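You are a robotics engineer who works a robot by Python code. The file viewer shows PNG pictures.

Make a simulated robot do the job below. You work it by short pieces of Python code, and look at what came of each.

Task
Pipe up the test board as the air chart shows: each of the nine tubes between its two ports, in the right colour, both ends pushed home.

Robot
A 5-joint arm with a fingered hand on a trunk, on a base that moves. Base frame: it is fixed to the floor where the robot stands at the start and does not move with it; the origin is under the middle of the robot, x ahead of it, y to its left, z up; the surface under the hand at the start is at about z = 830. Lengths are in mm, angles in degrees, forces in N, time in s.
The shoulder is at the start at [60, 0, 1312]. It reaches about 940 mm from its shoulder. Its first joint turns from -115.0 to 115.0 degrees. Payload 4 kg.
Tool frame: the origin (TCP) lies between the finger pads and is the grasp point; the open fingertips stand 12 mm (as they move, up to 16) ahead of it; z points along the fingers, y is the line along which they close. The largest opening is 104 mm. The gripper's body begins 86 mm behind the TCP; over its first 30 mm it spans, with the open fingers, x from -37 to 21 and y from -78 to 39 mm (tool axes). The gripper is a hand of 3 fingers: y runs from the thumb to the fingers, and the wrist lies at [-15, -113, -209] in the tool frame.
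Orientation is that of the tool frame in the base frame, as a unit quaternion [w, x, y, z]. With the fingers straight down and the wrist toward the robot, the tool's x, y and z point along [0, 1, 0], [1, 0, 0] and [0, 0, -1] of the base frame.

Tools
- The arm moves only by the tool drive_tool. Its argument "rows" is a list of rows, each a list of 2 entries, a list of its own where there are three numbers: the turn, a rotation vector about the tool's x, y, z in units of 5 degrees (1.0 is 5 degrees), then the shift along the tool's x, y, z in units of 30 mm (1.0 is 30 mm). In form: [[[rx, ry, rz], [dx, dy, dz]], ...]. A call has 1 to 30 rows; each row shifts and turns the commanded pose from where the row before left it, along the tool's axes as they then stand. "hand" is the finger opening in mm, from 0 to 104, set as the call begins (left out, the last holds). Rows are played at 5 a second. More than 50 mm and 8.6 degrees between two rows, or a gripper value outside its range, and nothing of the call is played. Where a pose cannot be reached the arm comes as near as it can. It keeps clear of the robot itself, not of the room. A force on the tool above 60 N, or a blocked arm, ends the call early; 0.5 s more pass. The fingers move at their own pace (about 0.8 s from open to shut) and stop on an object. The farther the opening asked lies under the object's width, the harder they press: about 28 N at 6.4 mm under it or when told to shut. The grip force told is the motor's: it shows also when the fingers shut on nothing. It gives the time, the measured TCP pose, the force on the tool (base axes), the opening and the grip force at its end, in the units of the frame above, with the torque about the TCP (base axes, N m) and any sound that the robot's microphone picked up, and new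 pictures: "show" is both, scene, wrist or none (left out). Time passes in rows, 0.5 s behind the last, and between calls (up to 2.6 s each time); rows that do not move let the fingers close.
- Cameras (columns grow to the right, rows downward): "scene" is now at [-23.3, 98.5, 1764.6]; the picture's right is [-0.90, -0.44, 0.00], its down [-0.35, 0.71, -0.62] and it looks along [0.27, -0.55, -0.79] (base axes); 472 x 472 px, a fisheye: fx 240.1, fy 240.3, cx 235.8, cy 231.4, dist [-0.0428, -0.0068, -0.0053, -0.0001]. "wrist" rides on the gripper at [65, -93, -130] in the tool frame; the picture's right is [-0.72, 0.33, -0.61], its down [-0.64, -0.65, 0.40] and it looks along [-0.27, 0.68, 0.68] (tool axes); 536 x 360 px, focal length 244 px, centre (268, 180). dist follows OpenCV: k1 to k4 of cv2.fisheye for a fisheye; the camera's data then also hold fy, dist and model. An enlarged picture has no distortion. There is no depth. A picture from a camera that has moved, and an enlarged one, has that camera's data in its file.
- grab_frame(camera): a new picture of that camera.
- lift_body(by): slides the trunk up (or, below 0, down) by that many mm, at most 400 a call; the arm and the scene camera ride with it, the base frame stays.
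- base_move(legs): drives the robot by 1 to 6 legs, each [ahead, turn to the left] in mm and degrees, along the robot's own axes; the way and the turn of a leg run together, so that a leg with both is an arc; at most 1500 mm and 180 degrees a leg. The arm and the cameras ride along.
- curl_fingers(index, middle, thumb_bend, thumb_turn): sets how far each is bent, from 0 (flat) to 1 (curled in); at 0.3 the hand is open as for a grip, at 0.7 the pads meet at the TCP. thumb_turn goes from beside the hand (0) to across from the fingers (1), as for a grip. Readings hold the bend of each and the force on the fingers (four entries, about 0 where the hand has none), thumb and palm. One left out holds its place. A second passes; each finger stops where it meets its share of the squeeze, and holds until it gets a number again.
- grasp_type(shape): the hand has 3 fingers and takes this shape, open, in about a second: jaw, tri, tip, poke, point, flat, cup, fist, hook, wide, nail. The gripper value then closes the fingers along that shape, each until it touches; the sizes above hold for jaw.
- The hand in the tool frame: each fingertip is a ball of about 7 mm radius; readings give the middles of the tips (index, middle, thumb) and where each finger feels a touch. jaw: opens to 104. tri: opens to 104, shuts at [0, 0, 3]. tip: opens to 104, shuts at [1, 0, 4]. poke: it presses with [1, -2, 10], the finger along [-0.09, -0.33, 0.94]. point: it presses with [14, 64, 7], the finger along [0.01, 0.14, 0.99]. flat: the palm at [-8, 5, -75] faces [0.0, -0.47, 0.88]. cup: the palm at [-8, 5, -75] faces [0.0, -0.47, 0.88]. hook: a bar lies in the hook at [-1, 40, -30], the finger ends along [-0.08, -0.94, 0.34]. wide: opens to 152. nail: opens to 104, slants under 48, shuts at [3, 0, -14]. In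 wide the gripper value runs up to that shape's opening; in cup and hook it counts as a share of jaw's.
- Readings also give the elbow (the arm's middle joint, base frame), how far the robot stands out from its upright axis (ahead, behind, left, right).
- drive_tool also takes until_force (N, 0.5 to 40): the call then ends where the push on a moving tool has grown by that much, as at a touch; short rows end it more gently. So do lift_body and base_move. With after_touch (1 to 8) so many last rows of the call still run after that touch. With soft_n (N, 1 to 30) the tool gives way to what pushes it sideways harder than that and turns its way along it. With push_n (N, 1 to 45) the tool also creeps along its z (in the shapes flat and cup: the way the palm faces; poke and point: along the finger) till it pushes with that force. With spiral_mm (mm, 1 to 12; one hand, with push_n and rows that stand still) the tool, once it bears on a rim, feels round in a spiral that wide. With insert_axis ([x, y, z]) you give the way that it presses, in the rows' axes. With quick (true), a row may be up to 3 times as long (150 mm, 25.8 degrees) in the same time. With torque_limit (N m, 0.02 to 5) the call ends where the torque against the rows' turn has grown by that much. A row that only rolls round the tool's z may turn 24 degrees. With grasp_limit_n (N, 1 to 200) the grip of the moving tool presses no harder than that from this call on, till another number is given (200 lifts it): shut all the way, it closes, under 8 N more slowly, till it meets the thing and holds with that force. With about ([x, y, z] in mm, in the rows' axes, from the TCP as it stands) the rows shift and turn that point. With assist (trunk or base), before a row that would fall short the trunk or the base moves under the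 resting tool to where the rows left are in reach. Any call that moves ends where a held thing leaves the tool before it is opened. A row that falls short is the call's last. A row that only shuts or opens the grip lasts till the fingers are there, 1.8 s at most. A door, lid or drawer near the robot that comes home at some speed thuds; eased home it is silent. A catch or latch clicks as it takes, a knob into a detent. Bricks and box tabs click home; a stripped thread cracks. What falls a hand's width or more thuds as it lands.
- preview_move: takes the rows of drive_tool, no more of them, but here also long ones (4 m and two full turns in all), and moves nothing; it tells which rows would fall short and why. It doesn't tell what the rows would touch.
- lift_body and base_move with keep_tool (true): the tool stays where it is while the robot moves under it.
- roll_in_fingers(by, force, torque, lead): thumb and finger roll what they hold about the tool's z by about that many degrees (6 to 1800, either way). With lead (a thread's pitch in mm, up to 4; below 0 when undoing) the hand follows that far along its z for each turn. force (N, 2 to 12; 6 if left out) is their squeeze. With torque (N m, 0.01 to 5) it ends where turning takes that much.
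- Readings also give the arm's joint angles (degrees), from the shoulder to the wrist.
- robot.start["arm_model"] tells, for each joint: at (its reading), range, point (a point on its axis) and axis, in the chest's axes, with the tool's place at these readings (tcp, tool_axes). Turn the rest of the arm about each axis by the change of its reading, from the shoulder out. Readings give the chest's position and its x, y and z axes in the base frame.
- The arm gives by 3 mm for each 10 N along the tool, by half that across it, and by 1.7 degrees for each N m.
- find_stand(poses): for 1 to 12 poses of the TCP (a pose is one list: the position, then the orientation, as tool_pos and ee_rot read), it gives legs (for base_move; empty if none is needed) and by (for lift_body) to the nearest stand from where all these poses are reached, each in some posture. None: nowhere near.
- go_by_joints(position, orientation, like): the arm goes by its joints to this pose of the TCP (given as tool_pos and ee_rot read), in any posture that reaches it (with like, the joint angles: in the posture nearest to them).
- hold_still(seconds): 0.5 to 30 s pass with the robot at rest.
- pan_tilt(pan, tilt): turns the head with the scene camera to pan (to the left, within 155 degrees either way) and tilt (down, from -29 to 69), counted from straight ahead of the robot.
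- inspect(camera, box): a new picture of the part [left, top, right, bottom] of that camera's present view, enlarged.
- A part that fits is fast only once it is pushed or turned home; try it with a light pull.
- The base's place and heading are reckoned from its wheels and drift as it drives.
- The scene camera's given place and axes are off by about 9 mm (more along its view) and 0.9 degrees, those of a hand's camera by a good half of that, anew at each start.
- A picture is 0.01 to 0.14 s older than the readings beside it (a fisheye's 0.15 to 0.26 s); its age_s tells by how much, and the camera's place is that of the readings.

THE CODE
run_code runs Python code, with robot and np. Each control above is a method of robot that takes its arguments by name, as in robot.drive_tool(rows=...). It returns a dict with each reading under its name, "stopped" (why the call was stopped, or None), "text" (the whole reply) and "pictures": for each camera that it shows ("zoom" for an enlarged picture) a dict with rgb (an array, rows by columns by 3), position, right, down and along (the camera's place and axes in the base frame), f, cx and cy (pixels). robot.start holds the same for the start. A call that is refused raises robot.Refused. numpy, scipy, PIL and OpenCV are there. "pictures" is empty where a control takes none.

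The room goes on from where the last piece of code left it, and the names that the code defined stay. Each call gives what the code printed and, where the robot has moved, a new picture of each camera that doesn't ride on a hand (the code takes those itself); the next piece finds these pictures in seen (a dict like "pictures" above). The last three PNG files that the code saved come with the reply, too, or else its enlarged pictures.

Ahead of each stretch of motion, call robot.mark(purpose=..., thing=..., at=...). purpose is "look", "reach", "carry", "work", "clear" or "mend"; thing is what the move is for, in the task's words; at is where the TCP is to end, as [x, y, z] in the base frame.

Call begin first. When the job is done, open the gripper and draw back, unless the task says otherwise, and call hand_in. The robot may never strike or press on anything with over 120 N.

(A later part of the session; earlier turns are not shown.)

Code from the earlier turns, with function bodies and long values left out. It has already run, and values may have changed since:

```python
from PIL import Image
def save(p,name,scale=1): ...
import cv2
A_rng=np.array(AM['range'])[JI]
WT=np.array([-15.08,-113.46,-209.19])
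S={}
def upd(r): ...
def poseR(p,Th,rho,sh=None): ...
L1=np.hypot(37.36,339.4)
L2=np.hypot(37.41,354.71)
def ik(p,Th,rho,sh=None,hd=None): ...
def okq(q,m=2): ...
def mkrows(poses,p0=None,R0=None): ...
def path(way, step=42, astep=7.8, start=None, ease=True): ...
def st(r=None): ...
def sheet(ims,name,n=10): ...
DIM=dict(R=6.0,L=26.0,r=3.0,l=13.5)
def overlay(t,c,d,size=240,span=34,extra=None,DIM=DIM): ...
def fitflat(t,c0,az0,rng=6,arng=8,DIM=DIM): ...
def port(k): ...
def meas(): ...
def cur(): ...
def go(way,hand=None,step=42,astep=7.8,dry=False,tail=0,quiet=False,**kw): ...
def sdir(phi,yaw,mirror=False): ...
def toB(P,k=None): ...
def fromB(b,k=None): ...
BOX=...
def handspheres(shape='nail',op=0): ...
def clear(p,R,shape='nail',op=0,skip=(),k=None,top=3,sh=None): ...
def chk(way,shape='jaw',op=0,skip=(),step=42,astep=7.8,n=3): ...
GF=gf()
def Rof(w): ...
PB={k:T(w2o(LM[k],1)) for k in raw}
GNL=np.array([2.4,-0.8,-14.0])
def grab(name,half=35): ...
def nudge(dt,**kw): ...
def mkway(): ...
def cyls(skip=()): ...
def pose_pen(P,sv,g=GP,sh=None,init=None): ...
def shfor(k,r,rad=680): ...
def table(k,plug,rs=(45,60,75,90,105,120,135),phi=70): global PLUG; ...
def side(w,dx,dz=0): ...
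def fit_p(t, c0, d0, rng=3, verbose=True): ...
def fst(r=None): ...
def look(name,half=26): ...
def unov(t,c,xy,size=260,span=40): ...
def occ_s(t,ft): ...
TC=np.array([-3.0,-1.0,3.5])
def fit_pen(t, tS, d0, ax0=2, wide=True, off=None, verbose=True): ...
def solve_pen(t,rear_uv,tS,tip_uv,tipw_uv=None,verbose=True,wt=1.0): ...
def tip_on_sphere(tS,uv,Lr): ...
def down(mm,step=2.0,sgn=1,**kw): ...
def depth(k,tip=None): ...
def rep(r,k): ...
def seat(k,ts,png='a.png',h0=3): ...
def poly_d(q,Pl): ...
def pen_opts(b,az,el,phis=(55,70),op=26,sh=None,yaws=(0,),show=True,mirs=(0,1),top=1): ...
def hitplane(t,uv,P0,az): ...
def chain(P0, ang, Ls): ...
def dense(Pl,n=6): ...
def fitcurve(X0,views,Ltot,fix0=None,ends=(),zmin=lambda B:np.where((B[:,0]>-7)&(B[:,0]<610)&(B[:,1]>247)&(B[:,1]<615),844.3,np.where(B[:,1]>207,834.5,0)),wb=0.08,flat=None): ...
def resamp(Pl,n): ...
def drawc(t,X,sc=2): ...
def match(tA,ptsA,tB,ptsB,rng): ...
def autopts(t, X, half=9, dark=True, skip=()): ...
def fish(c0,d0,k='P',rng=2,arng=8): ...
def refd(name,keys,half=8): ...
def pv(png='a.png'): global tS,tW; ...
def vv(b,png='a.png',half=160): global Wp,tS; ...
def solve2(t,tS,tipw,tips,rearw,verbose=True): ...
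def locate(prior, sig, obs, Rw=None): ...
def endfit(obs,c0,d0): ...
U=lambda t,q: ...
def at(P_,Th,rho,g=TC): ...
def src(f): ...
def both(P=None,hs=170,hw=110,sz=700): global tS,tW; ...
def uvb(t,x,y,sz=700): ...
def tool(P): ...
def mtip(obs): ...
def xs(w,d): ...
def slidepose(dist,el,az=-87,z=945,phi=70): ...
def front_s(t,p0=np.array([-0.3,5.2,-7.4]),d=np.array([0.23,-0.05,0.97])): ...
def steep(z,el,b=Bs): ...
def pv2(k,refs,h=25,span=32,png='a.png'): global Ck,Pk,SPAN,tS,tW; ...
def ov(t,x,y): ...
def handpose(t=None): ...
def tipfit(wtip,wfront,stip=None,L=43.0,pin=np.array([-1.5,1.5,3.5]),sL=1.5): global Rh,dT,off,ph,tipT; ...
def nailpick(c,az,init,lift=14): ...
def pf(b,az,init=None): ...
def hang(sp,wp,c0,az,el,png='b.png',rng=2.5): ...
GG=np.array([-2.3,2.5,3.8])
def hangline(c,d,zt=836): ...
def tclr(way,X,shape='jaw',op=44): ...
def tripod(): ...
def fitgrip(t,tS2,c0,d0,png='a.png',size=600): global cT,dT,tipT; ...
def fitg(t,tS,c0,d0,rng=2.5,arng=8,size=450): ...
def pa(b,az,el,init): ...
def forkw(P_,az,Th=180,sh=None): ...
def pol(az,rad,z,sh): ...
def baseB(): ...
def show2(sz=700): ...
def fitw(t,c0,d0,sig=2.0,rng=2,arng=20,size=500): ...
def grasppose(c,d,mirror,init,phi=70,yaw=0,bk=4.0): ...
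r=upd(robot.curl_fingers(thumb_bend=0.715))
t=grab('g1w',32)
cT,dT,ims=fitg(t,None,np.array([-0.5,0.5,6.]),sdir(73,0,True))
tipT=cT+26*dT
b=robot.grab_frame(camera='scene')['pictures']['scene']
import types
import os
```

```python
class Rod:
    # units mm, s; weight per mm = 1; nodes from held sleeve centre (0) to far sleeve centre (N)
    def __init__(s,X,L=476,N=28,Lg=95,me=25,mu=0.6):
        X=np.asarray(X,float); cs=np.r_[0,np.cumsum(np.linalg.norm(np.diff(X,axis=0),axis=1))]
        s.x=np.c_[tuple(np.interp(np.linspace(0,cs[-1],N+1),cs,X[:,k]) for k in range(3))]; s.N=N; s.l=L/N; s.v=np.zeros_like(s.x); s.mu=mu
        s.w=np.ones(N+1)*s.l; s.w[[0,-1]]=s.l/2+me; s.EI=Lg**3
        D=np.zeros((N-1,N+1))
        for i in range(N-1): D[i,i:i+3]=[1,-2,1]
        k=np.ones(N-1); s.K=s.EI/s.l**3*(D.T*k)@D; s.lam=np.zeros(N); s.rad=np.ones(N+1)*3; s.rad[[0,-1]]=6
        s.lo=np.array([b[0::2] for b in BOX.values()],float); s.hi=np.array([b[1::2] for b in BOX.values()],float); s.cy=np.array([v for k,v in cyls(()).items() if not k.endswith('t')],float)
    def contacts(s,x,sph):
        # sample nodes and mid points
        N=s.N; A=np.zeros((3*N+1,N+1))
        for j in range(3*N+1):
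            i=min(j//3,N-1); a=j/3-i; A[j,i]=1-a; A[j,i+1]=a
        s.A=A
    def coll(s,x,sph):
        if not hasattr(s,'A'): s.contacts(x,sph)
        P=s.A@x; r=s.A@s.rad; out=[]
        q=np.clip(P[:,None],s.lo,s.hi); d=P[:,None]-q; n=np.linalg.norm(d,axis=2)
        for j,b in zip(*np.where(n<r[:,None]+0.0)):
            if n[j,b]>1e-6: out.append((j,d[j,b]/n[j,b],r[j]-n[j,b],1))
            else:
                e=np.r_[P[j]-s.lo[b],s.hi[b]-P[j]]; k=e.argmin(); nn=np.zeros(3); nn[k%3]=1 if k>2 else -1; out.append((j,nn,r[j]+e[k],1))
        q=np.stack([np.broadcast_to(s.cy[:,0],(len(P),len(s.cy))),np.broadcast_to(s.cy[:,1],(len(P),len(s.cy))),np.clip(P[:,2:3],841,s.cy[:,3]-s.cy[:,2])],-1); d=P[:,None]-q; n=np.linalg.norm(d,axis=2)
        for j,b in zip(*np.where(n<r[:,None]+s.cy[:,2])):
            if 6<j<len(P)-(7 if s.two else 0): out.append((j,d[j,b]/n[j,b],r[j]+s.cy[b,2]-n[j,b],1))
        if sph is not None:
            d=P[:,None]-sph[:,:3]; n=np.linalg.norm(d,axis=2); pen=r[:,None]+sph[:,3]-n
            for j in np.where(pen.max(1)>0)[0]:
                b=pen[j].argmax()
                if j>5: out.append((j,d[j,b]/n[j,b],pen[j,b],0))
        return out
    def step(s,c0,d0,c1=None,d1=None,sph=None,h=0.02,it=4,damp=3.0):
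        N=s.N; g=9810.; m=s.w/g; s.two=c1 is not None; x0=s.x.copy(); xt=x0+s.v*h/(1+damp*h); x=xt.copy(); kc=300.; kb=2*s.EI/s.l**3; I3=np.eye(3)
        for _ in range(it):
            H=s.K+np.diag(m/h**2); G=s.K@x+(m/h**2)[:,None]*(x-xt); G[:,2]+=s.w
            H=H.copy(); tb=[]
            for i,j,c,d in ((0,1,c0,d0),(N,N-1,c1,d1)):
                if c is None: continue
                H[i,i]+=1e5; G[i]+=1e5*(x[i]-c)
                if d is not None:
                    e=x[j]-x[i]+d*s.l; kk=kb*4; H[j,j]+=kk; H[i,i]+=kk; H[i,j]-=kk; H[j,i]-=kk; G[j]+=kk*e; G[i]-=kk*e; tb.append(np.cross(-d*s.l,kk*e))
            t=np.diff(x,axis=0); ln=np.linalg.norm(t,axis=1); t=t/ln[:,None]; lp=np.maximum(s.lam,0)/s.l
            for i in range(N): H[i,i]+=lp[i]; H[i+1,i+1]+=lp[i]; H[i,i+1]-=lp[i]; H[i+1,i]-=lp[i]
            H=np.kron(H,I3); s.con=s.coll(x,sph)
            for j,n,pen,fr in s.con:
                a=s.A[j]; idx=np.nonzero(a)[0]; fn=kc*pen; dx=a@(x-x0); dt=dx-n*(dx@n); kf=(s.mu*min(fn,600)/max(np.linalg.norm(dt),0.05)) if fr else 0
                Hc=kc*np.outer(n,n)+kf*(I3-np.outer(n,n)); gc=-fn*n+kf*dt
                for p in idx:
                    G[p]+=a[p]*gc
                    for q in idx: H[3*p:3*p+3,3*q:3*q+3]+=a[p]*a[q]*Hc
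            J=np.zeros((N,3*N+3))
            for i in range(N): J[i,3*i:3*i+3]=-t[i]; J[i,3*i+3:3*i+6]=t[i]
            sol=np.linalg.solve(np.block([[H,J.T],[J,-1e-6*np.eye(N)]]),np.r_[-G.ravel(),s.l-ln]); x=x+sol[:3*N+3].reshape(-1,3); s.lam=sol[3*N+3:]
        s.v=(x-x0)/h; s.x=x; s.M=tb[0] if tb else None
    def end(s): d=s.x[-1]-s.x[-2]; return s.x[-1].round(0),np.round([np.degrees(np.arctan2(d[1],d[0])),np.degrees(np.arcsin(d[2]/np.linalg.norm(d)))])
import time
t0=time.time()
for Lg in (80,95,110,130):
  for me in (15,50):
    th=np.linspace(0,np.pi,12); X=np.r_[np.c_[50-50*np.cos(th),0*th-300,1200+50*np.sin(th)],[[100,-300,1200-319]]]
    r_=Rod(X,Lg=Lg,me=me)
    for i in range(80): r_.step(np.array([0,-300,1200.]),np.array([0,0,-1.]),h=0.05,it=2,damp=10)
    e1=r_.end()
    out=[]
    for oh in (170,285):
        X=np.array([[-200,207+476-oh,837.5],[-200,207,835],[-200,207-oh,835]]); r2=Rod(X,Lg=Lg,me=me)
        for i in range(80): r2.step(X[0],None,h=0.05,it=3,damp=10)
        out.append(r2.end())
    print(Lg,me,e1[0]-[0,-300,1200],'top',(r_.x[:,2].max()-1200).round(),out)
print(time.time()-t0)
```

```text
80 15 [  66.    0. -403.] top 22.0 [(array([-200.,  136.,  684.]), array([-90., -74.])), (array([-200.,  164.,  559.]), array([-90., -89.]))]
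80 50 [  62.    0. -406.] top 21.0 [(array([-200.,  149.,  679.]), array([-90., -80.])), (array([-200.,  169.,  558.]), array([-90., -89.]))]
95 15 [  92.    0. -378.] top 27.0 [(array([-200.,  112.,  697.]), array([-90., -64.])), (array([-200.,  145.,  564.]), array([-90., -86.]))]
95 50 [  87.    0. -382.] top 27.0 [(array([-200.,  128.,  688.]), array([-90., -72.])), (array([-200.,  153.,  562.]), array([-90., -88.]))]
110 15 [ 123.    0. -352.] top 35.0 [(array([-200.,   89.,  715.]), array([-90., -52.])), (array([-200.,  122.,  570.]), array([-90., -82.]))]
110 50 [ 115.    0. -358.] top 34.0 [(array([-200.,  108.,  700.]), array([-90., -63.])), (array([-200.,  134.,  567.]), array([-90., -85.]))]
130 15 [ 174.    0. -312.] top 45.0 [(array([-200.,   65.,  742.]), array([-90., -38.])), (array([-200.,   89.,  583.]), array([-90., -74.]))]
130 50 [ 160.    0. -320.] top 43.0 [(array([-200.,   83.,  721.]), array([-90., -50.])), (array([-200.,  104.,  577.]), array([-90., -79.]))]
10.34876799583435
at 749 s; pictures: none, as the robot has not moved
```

```python
def RB(R):  # tool axes in B
    o=toB(S['p']); return np.stack([toB(S['p']+R[:,i])-o for i in range(3)],1)
def simway(rod,way,c1=None,step=42,astep=7.8,settle=0.8,start=None,sub=6,shape='jaw',log=True,c_=None,d_=None):
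    c_=cT if c_ is None else c_; d_=dT if d_ is None else d_
    p0,th0,rh0=cur() if start is None else start; Z,poses=path(way,step,astep,start=np.r_[p0,th0,rh0]); Z=np.r_[[np.r_[p0,th0,rh0]],Z,[Z[-1]]*int(settle/0.2)]
    names,sp=handspheres(shape,-4); tr=[]
    for i in range(1,len(Z)):
        Ms=[]
        for k in range(1,sub+1):
            z=Z[i-1]+(Z[i]-Z[i-1])*k/sub; R=poseR(z[:3],z[3],z[4])[0]; Rb=RB(R); pb=toB(z[:3])
            rod.step(pb+Rb@c_,Rb@d_,c1,None if c1 is None else np.array([0,0,-1.]),np.c_[pb+sp[:,:3]@Rb.T,sp[:,3]],h=0.2/sub,it=2,damp=1.5); Ms.append(Rb.T@rod.M/1000)
        Ms=np.array(Ms); M=Ms[np.abs(Ms[:,:2]).sum(1).argmax()]; tr.append((pb.copy(),rod.x.copy(),M))
        if log and (i%log==0 or i==len(Z)-1): print(i,pb.round(0),'end',*rod.end(),'M',M[:2].round(0),'hand' if any(c[3]==0 for c in rod.con) else '')
    return tr
def plot(trs,png='p.png',extra=(),ur=(-450,830),vr=(-100,800),zr=(500,1250),sc=0.7,every=2):
    W_=int((ur[1]-ur[0])*sc); H1=int((vr[1]-vr[0])*sc); W2=int((zr[1]-zr[0])*sc); im=np.full((H1,W_+W2,3),255,np.uint8)
    f1=lambda p:(int((p[0]-ur[0])*sc),int((vr[1]-p[1])*sc)); f2=lambda p:(W_+int((p[2]-zr[0])*sc),int((vr[1]-p[1])*sc))
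    for b in BOX.values():
        if b[5]>1900: continue
        for f in (f1,f2): cv2.rectangle(im,f(b[0::2]),f(b[1::2]),(160,160,160),1)
    for k,p in PB.items(): cv2.circle(im,f1(p),4,(0,0,0),1); cv2.circle(im,f2(p),2,(0,0,0),1)
    for X in extra:
        for f in (f1,f2): cv2.polylines(im,[np.array([f(p) for p in X])],False,(0,0,0),2)
    for i,(pb,X,M) in enumerate(trs):
        if i%every and i<len(trs)-1: continue
        a=i/max(1,len(trs)-1); col=(int(255*a),int(160*(1-a)),int(255*(1-a)))
        for f in (f1,f2): cv2.polylines(im,[np.array([f(p) for p in X])],False,col,2 if i==len(trs)-1 else 1,cv2.LINE_AA); cv2.circle(im,f(X[0]),3,col,-1)
    Image.fromarray(im).save(png)
import copy
p,R=meas(); c=toB(p+R@cT); d=RB(R)@dT; print(c,d)
rod0=Rod([c,c-d*100,(-33,195,825),(-32,230,845),(-25,398,837.5)],Lg=110,me=30)
for i in range(60): rod0.step(c,d,h=0.05,it=3,damp=10)
print(rod0.end())
wI=pose_pen(port('4A')+[0,0,20],dT,tipT,init=(140,-20)); print(toB(wI[0]),wI[1:],ik(*wI))
way=[(fromB([-55,70,800]),145,-22),(fromB([-40,15,1070]),145,-20),(fromB([110,125,1050]),145,-20),(fromB([290,230,1010]),143,-20),(wI[0]+[0,0,25],)+wI[1:]]
chk(way)
r_=copy.deepcopy(rod0); tr=simway(r_,way,log=2); plot(tr)
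```

```text
[-38.50358861 129.43416628 567.87145852] [ 0.09247124 -0.03411773 -0.99513067]
(array([-24., 395., 837.]), array([88., -9.]))
[365.03167172 466.43616003 952.8353734 ] (np.float64(140.0440556140545), np.float64(-20.772847880376172)) [-50.31355363  52.69477922  64.60131369  22.7479627  -20.77284788]
29 rows; least [(66.9, 'index-4A', 28), (68.4, 'index-4A', 27), (72.8, 'thumb-4B', 26)] IK bad [] q end [-50.  51.  64.  25. -21.]
2 [-48. 111. 634.] end [-25. 399. 837.] [93. -2.] M [3. 7.] hand
4 [-54.  90. 715.] end [-13. 444. 837.] [93. -5.] M [-5. -4.] hand
6 [-55.  71. 796.] end [-15. 445. 837.] [89.  2.] M [-7.  3.] 
8 [-52.  54. 878.] end [-16. 445. 837.] [90.  4.] M [-4. 16.] 
10 [-47.  37. 959.] end [-16. 445. 837.] [86.  3.] M [20. 39.] 
12 [ -42.   21. 1041.] end [-27. 385. 837.] [ 82. -14.] M [22. 36.] 
14 [   2.   48. 1065.] end [-30. 364. 837.] [ 80. -18.] M [29. 26.] hand
16 [  69.   97. 1056.] end [-30. 365. 837.] [ 85. -10.] M [18. 19.] hand
18 [ 138.  142. 1045.] end [-30. 365. 837.] [111.  -5.] M [16. 17.] hand
20 [ 210.  182. 1029.] end [-66. 327. 837.] [150.  -7.] M [16. 26.] hand
22 [ 280.  223. 1012.] end [-41. 289. 837.] [-178.  -22.] M [16. 34.] hand
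24 [334. 284. 998.] end [-12. 288. 843.] [-175.  -20.] M [17. 49.] hand
26 [357. 363. 988.] end [ 35. 279. 846.] [-159.  -26.] M [20. 49.] hand
28 [365. 446. 980.] end [ 97. 308. 873.] [-129.   -3.] M [18. 46.] hand
30 [365. 466. 978.] end [127. 348. 851.] [-126.   23.] M [18. 40.] hand
32 [365. 466. 978.] end [126. 347. 829.] [-126.  -21.] M [15. 32.] hand
33 [365. 466. 978.] end [126. 347. 829.] [-126.  -21.] M [15. 32.] hand
at 749 s; pictures: p.png
```

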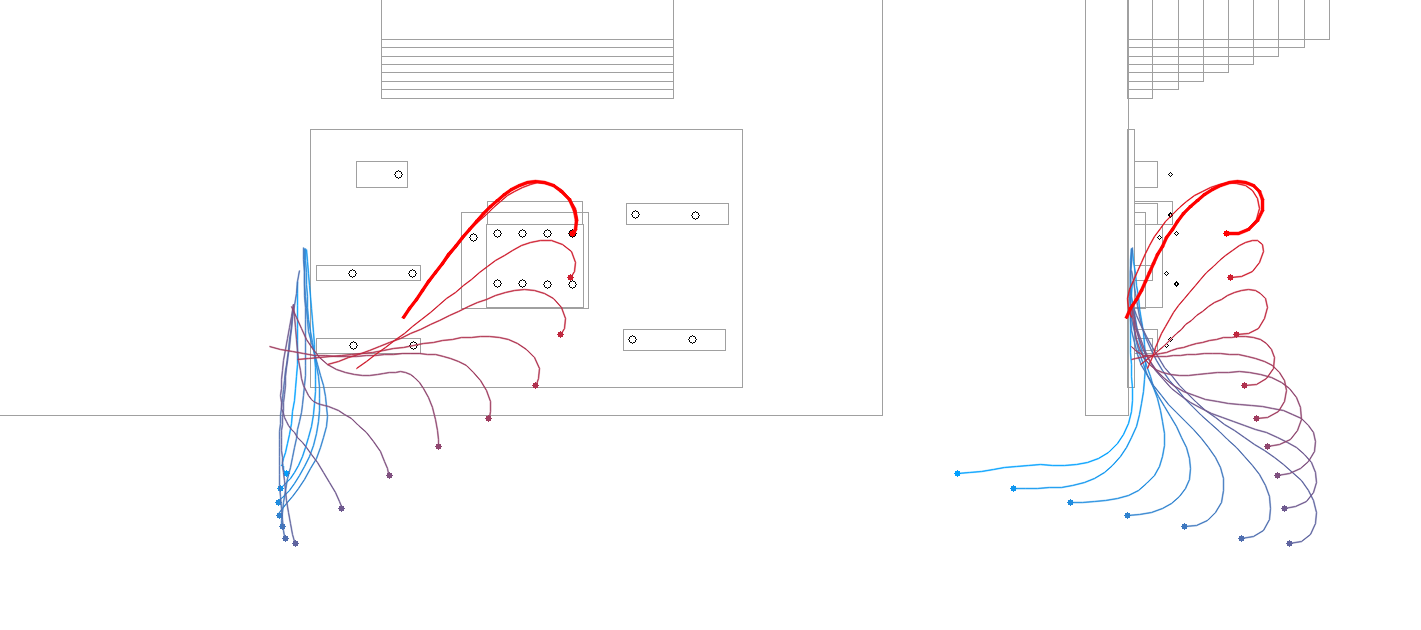

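```python
wH=(wI[0]+[0,0,25],)+wI[1:]
wayA=[(fromB([-55,70,850]),145,-22),(fromB([-40,20,1190]),140,-20),(fromB([110,110,1090]),143,-20),(fromB([280,190,1010]),143,-20),(fromB([345,330,995]),141,-20),wH]
chk(wayA); r_=copy.deepcopy(rod0); tr=simway(r_,wayA,log=2); plot(tr,'p.png')
wayB=[(fromB([-80,-30,680]),145,-22),(fromB([-90,-120,820]),145,-20),(fromB([60,80,930]),143,-20),(fromB([280,190,1000]),143,-20),(fromB([345,330,995]),141,-20),wH]
chk(wayB); r_=copy.deepcopy(rod0); tr=simway(r_,wayB,log=2); plot(tr,'q.png',vr=(-200,700),zr=(300,1250))
```

```text
33 rows; least [(66.9, 'index-4A', 32), (69.4, 'index-4A', 31), (75.3, 'thumb-4B', 30)] IK bad [] q end [-50.  51.  64.  25. -21.]
2 [-47. 113. 635.] end [-26. 401. 837.] [102.  -3.] M [-9.  5.] hand
4 [-53.  95. 716.] end [-28. 402. 837.] [101.   1.] M [-12.  -6.] hand
6 [-55.  79. 797.] end [-30. 401. 837.] [101.   4.] M [-13.  -4.] 
8 [-54.  65. 879.] end [-36. 400. 837.] [104.   2.] M [-14.  12.] 
10 [-51.  53. 962.] end [-38. 400. 837.] [108.   1.] M [-7. 26.] 
12 [ -47.   41. 1044.] end [-38. 400. 837.] [ 88. -12.] M [19. 38.] 
14 [ -43.   29. 1126.] end [-59. 316. 837.] [ 89. -41.] M [24. 37.] 
16 [ -27.   29. 1180.] end [-47. 173. 827.] [105. -86.] M [26. 38.] 
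18 [  34.   66. 1138.] end [-24. 140. 774.] [-136.  -81.] M [28. 38.] hand
20 [  97.  103. 1098.] end [ 23. 196. 752.] [-151.  -77.] M [27. 36.] hand
22 [ 163.  136. 1060.] end [ 23. 188. 739.] [-146.  -71.] M [20. 29.] hand
24 [ 232.  167. 1026.] end [ 21. 191. 738.] [-165.  -65.] M [15. 33.] hand
26 [ 301.  208. 1006.] end [106. 164. 744.] [-131.  -60.] M [14. 31.] hand
28 [333. 284. 999.] end [149. 149. 754.] [-124.  -51.] M [11. 40.] hand
30 [354. 364. 991.] end [165. 173. 825.] [-117.  -12.] M [11. 39.] hand
32 [364. 446. 981.] end [185. 214. 837.] [-115.   -9.] M [12. 46.] hand
34 [365. 466. 978.] end [189. 221. 837.] [-117.  -12.] M [16. 54.] hand
36 [365. 466. 978.] end [191. 221. 837.] [-117.  -12.] M [15. 50.] hand
37 [365. 466. 978.] end [192. 221. 837.] [-116.  -11.] M [15. 50.] hand
30 rows; least [(66.9, 'index-4A', 29), (70.0, 'index-4A', 28), (76.6, 'thumb-4B', 27)] IK bad [4, 5, 6, 7, 8, 9, 10] q end [-50.  51.  64.  25. -21.]
2 [-57.  73. 601.] end [-24. 397. 837.] [90.  6.] M [0. 9.] 
4 [-73.   6. 646.] end [-24. 395. 837.] [90. -2.] M [ 1. 34.] 
6 [-83. -52. 704.] end [-21. 371. 837.] [86.  1.] M [ 1. 31.] 
8 [ -88. -101.  771.] end [-21. 337. 837.] [82.  3.] M [ 0. 31.] 
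10 [ -83. -107.  845.] end [-22. 320. 837.] [81.  3.] M [ 1. 27.] 
12 [-47. -42. 880.] end [-13. 323. 837.] [70.  3.] M [20. 10.] hand
14 [ -2.  24. 904.] end [-13. 324. 837.] [65.  3.] M [15. 13.] hand
16 [ 56.  78. 928.] end [-13. 324. 837.] [59.  4.] M [14. 16.] hand
18 [125. 113. 957.] end [-13. 325. 837.] [57.  5.] M [17. 21.] hand
20 [196. 148. 984.] end [-15. 327. 837.] [90.  5.] M [16. 21.] hand
22 [ 268.  184. 1000.] end [-33. 314. 837.] [148. -11.] M [16. 26.] hand
24 [320. 245. 999.] end [-21. 293. 838.] [179. -22.] M [30. 37.] hand
26 [343. 325. 995.] end [  5. 289. 845.] [-176.  -26.] M [18. 51.] hand
28 [361. 405. 987.] end [ 69. 278. 860.] [-140.  -17.] M [19. 49.] hand
30 [365. 466. 978.] end [133. 369. 847.] [-127.   -1.] M [19. 29.] hand
32 [365. 466. 978.] end [137. 375. 847.] [-126.    1.] M [15. 27.] hand
34 [365. 466. 978.] end [137. 375. 847.] [-126.    1.] M [15. 27.] hand
at 749 s; pictures: p.png, q.png
```

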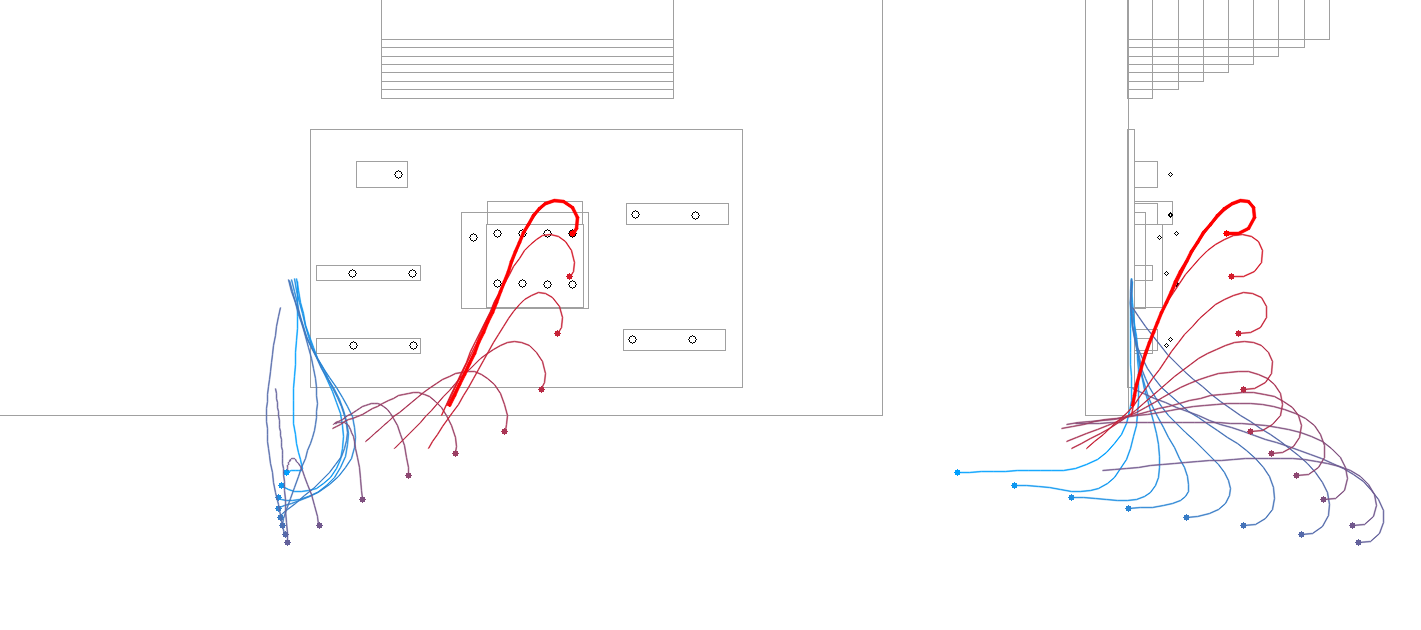

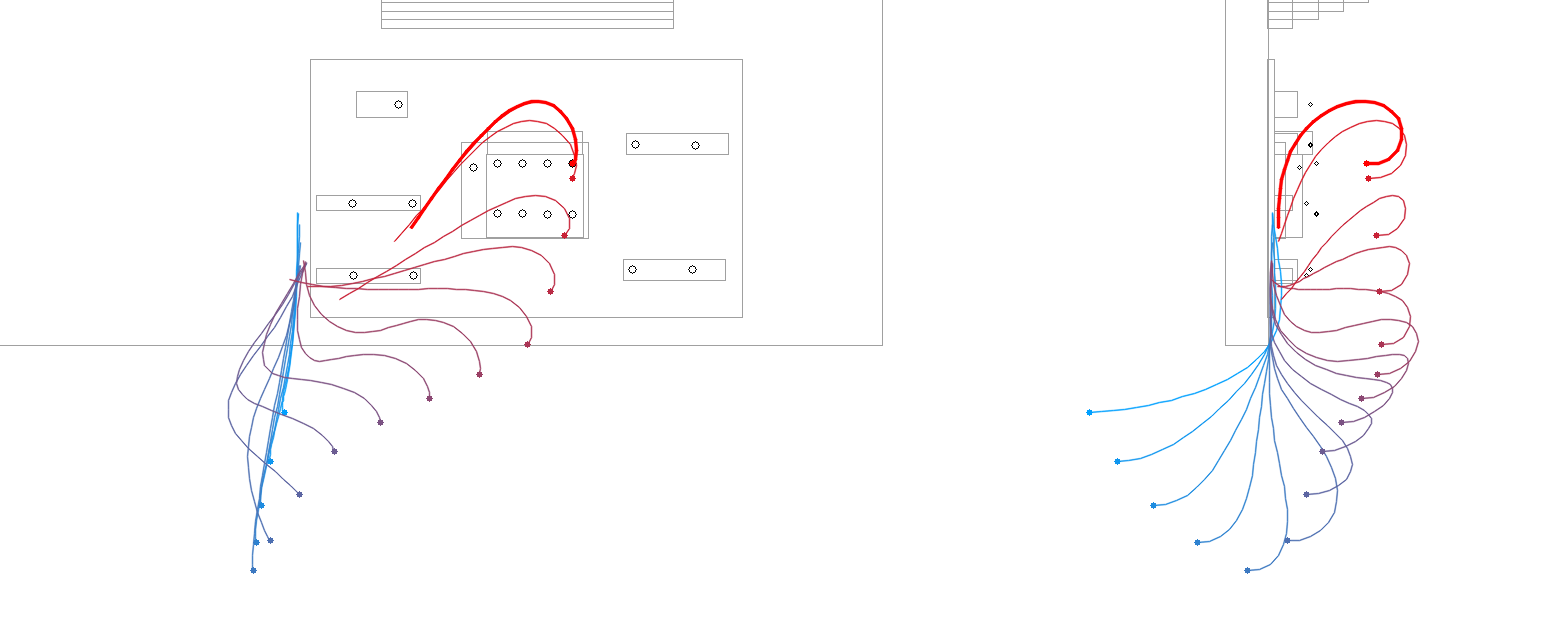

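```python
def lean(w): return (-RB(Rof(w))@dT).round(2)
wayC=[(fromB([-55,70,850]),143,-10),(fromB([-30,50,1180]),128,5),(fromB([130,170,1140]),125,-5),(fromB([300,240,1030]),128,-15),(fromB([350,350,1000]),135,-20),wH]
print([lean(w) for w in wayC])
chk(wayC); r_=copy.deepcopy(rod0); tr=simway(r_,wayC+[wI],log=2); plot(tr,'p.png')
```

```text
[array([0.05, 0.12, 0.99]), array([0.37, 0.02, 0.93]), array([ 0.26, -0.19,  0.95]), array([ 0.07, -0.21,  0.98]), array([ 0.  , -0.09,  1.  ]), array([ 0., -0.,  1.])]
32 rows; least [(66.9, 'index-4A', 31), (70.1, 'index-4A', 30), (77.1, 'thumb-4B', 29)] IK bad [] q end [-50.  51.  64.  25. -21.]
2 [-48. 112. 633.] end [-26. 402. 837.] [99. -0.] M [-10.   5.] hand
4 [-54.  93. 713.] end [-31. 402. 837.] [103.  -3.] M [-13.  -5.] 
6 [-56.  77. 793.] end [-39. 399. 837.] [106.  -3.] M [-16.   3.] 
8 [-54.  68. 874.] end [-66. 385. 837.] [124.  -3.] M [-14.  16.] 
10 [-49.  61. 956.] end [-66. 385. 837.] [125.   0.] M [-7. 28.] 
12 [ -45.   55. 1037.] end [-66. 385. 837.] [114.  -2.] M [ 7. 40.] 
14 [ -39.   51. 1119.] end [-52. 344. 837.] [109. -39.] M [17. 42.] 
16 [ -15.   62. 1177.] end [ -6. 241. 835.] [126. -43.] M [-14.  46.] 
18 [  47.  113. 1163.] end [  0. 234. 835.] [149. -35.] M [-18.  44.] 
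20 [ 112.  160. 1146.] end [  7. 231. 835.] [152. -18.] M [-32.  39.] 
22 [ 179.  192. 1114.] end [ 12. 228. 835.] [145.  -5.] M [-44.  12.] hand
24 [ 242.  215. 1067.] end [ 15. 226. 836.] [153.   4.] M [-42.  16.] hand
26 [ 307.  244. 1027.] end [ 19. 223. 837.] [162.   5.] M [-44.  20.] hand
28 [ 341.  315. 1007.] end [122. 194. 786.] [169. -24.] M [-39.  17.] hand
30 [358. 393. 994.] end [373. 201. 656.] [  1. -80.] M [-62.  22.] hand
32 [365. 466. 973.] end [337. 161. 719.] [-103.  -71.] M [-49.  15.] hand
34 [365. 466. 953.] end [330. 152. 725.] [-109.  -65.] M [-36.   9.] hand
36 [365. 466. 953.] end [330. 149. 726.] [-107.  -64.] M [-36.   9.] hand
37 [365. 466. 953.] end [331. 149. 726.] [-107.  -63.] M [-36.   9.] hand
at 749 s; pictures: p.png
```

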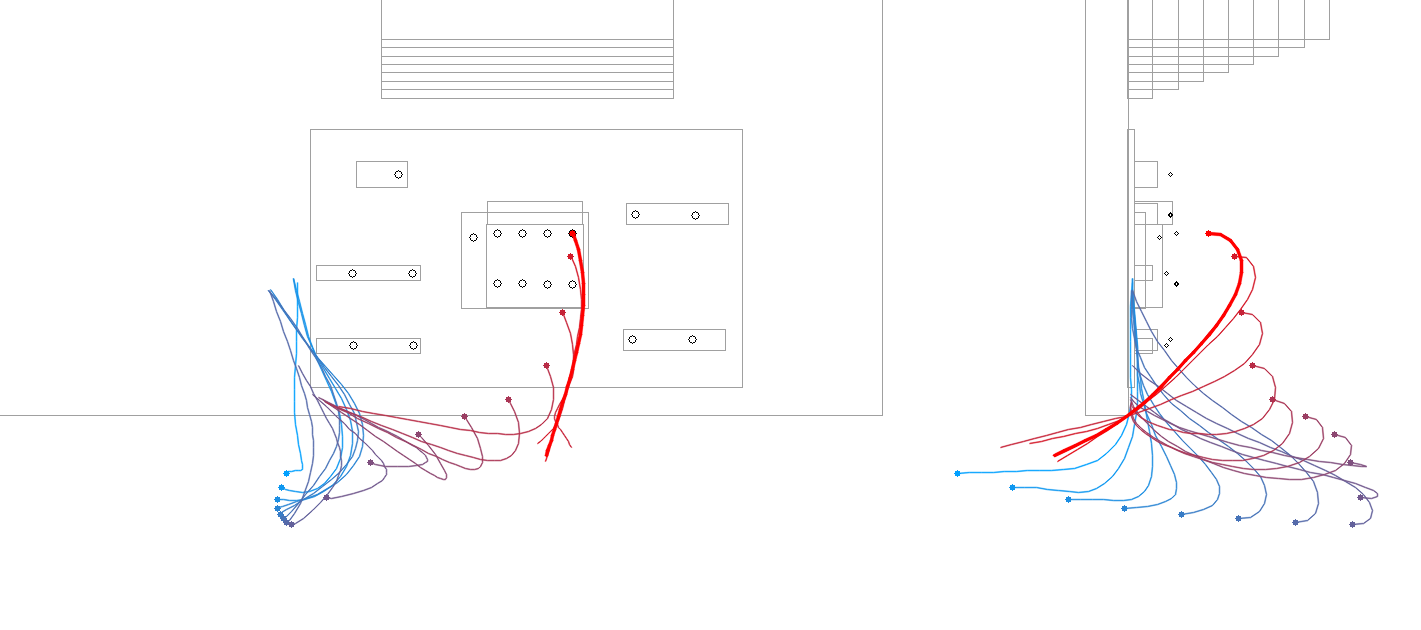

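```python
wayC=[(fromB([-60,70,850]),143,-10),(fromB([-65,15,1195]),130,8),(fromB([110,135,1150]),127,-3),(fromB([315,225,1040]),128,-15),(fromB([362,350,1000]),135,-20),wH]
chk(wayC)
for mu,Lg in ((0.3,110),(1.0,110),(0.6,125),(0.6,98)):
    r_=copy.deepcopy(rod0); r_.mu=mu; r_.K*=(Lg/110)**3; r_.EI=Lg**3; tr=simway(r_,wayC+[wI],log=0); Ms=np.array([t[2] for t in tr]); print(mu,Lg,r_.end(),np.abs(Ms).max(0).round(0),Ms[-1].round(0))
r_=copy.deepcopy(rod0); tr=simway(r_,wayC+[wI],log=2); plot(tr,'p.png')
```

```text
34 rows; least [(66.9, 'index-4A', 33), (69.6, 'index-4A', 32), (75.1, 'palm-table', 1)] IK bad [] q end [-50.  51.  64.  25. -21.]
0.3 110 (array([405., 152., 729.]), array([-89., -65.])) [54. 47. 13.] [-31.   6.   7.]
1.0 110 (array([405., 151., 729.]), array([-89., -65.])) [84. 47. 20.] [-31.   5.   7.]
0.6 125 (array([418., 142., 729.]), array([-85., -60.])) [84. 65. 20.] [-52.   9.  12.]
0.6 98 (array([397., 142., 704.]), array([-89., -69.])) [52. 40. 12.] [-37.  12.   9.]
2 [-47. 114. 634.] end [-26. 402. 837.] [97.  0.] M [-9.  6.] hand
4 [-53.  97. 714.] end [-40. 403. 837.] [108.  -3.] M [-13.  -4.] 
6 [-58.  81. 793.] end [-41. 403. 837.] [106.  -2.] M [-16.   3.] 
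8 [-61.  66. 874.] end [-47. 401. 837.] [111.  -2.] M [-13.  15.] 
10 [-62.  52. 954.] end [-47. 400. 837.] [113.  -0.] M [-6. 28.] 
12 [ -64.   40. 1035.] end [-47. 400. 837.] [98. -6.] M [12. 41.] 
14 [ -64.   27. 1116.] end [-42. 327. 837.] [103. -34.] M [17. 38.] 
16 [ -64.   15. 1195.] end [ 15. 168. 831.] [104. -72.] M [-10.  46.] 
18 [  -0.   63. 1180.] end [112.   4. 800.] [-73. -87.] M [-32.  39.] 
20 [  66.  109. 1163.] end [170.  33. 785.] [-84. -85.] M [-40.  25.] 
22 [ 134.  147. 1141.] end [225. 113. 760.] [127. -86.] M [-38.  29.] 
24 [ 202.  176. 1106.] end [299.  96. 731.] [-10. -88.] M [-40.  25.] 
26 [ 268.  203. 1066.] end [316.  85. 694.] [-91. -87.] M [-45.  13.] hand
28 [ 331.  240. 1031.] end [356. 116. 662.] [-128.  -86.] M [-46.  10.] hand
30 [ 356.  314. 1009.] end [414. 184. 647.] [-55. -85.] M [-45.  10.] hand
32 [366. 393. 994.] end [406. 155. 667.] [-89. -75.] M [-59.  18.] hand
34 [365. 466. 973.] end [408. 142. 711.] [-86. -66.] M [-63.  19.] hand
36 [365. 466. 953.] end [407. 141. 711.] [-87. -66.] M [-48.  12.] hand
38 [365. 466. 953.] end [407. 137. 713.] [-87. -64.] M [-48.  12.] hand
39 [365. 466. 953.] end [407. 137. 713.] [-87. -64.] M [-48.  12.] hand
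at 749 s; pictures: p.png
```

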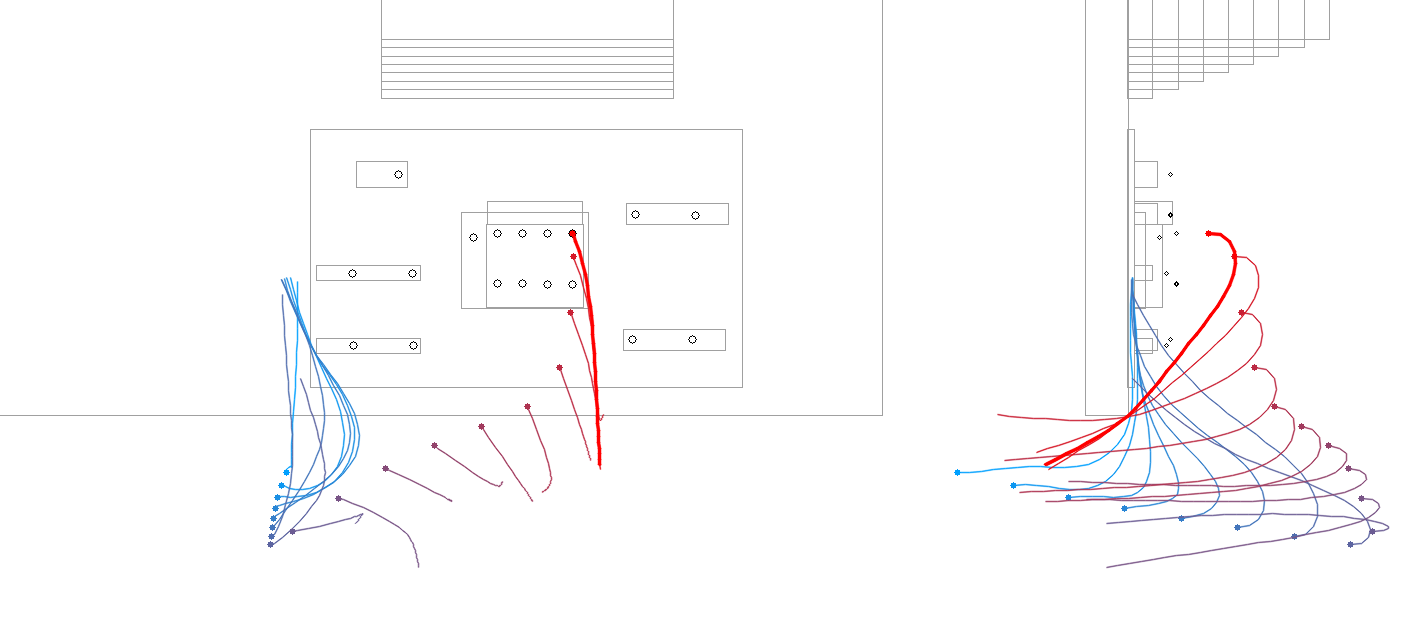

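```python
wI=pose_pen(port('4A')+[0,0,22],dT,tipT,init=(140,-20))
wayC=[(fromB([-60,70,850]),143,-10),(fromB([-65,15,1195]),130,8),(fromB([110,135,1150]),127,-3),(fromB([315,225,1040]),128,-15),(fromB([360,360,995]),135,-20),wI]
Z=go(wayC,step=48,astep=8.3,dry=True)
if len(Z)<=30:
    robot.mark(purpose='carry',thing='blue tube end to port 4A',at=[float(x) for x in wI[0]])
    r=go(wayC,step=48,astep=8.3); fst(r)
    pv2('4A',['3A','2A','4B','3B'],h=25,span=40)
    b=robot.grab_frame(camera='scene')['pictures']['scene']; save(b,'s.png',2)
```

```text
30 rows; q end [-50.3  52.5  64.5  23.  -20.8]
every row is in reach
t 754.1 uvz [ 300.5  199.3 1061.7] Th 127.6 rho -12.7 off 0.05 F [ 0.3  0.3 -0.2] gap 0.0 grip 0.1 sh [ 312. -291. 1111.] hd 32.8 q [-58.    0.9 132.4  -5.6 -12.7] stopped in row 25: the held thing left the tool; the commanded pose is now the measured one
  err [-101.1 -254.9  106.4] 13.88 deg ff [0.  0.  0.  0.  0.  0.1] 
t 754.1 bend [0.71, 0.71, 0.71, 1.0] tips [[5.7, 5.8, 3.4], [-7.1, 3.9, 2.0], [-1.9, -3.9, 0.6]] ff [0.0, 0.0, 0.0, 0.1] gap 0.0 grip 0.1 ('', 'stopped in row 25: the held thing left the tool; the commanded pose is now the measured one')
p1 [[0.3, -1.8], [0.4, -2.0], [0.2, -1.5]]
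p2 [[-1.2, -0.3], [-1.2, -0.3]]
at 755 s; pictures: scene, a.png, s.png
```

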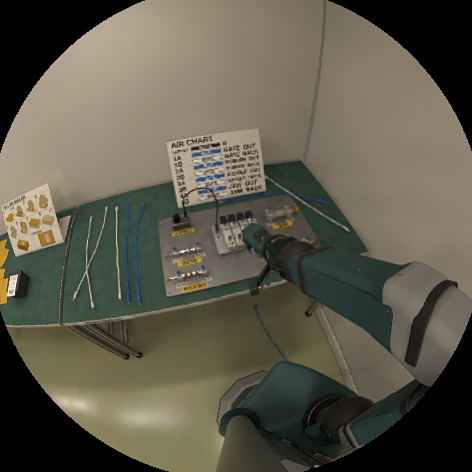

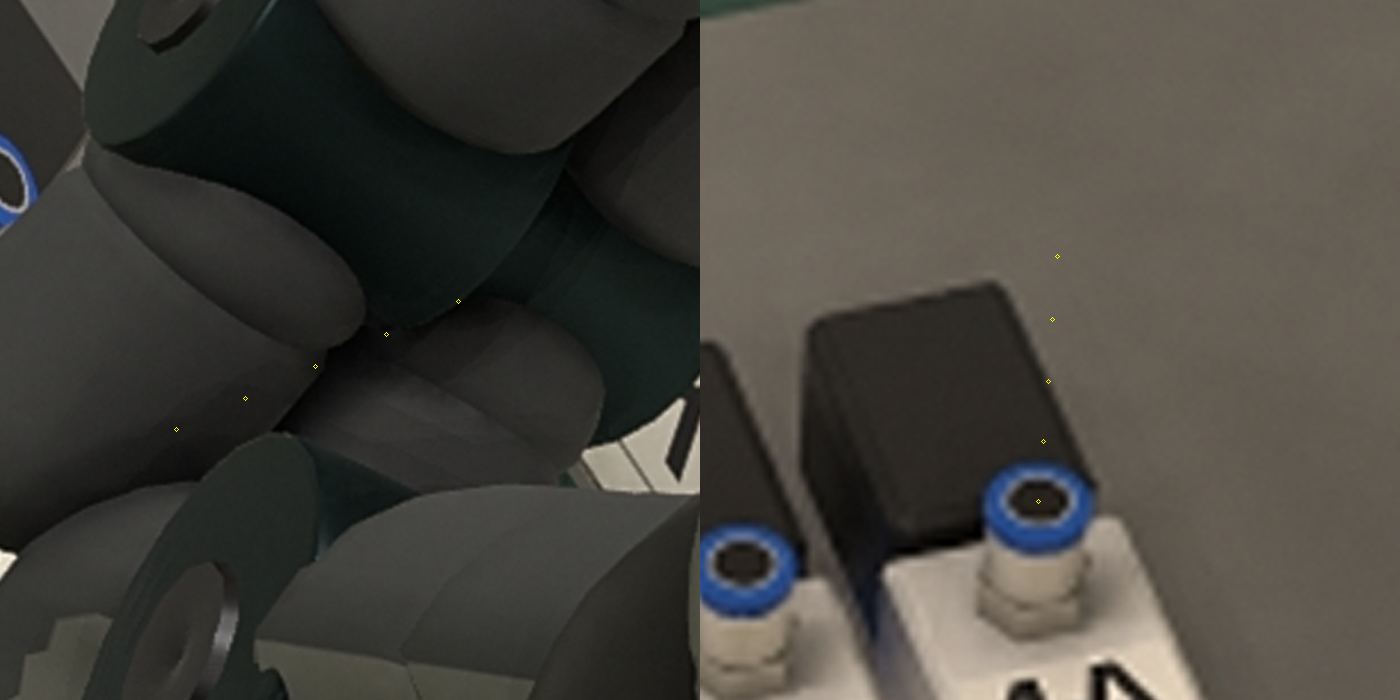

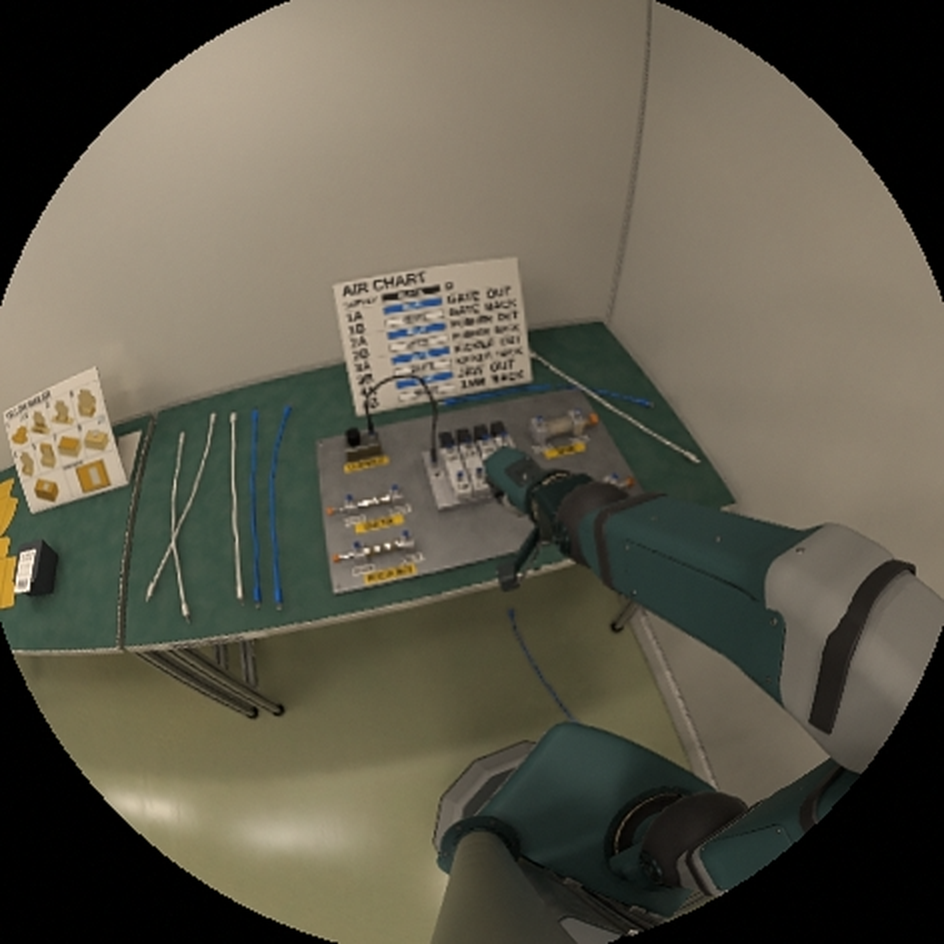

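```python
print(r['text']); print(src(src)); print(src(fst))
b=robot.grab_frame(camera='scene')['pictures']['scene']
z1=robot.inspect(camera='scene',box=[220,270,360,410])['pictures']['zoom']; save(z1,'s.png',1.5)
w=robot.grab_frame(camera='wrist')['pictures']['wrist']; save(w,'w.png',2)
print(z1['rgb'].shape)
```

```text
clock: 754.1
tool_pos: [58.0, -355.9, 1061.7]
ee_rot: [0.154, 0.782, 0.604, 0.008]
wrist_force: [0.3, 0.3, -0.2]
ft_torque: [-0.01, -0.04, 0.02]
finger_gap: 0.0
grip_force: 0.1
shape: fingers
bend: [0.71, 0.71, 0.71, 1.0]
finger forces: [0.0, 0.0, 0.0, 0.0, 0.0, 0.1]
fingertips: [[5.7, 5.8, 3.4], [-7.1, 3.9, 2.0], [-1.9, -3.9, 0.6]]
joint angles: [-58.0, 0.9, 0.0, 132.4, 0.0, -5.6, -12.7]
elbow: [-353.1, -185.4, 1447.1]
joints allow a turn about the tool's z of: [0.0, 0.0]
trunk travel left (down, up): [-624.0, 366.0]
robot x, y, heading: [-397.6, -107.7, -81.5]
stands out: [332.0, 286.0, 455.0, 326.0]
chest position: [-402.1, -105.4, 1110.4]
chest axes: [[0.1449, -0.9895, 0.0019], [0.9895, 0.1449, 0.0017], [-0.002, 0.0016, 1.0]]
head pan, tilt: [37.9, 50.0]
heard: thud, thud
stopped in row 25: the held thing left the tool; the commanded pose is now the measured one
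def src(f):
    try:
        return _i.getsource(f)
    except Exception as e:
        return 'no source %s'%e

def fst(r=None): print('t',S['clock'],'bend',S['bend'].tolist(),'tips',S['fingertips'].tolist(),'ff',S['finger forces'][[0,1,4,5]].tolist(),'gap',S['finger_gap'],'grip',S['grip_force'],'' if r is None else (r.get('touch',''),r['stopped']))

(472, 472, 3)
at 755 s; pictures: s.png, w.png
```

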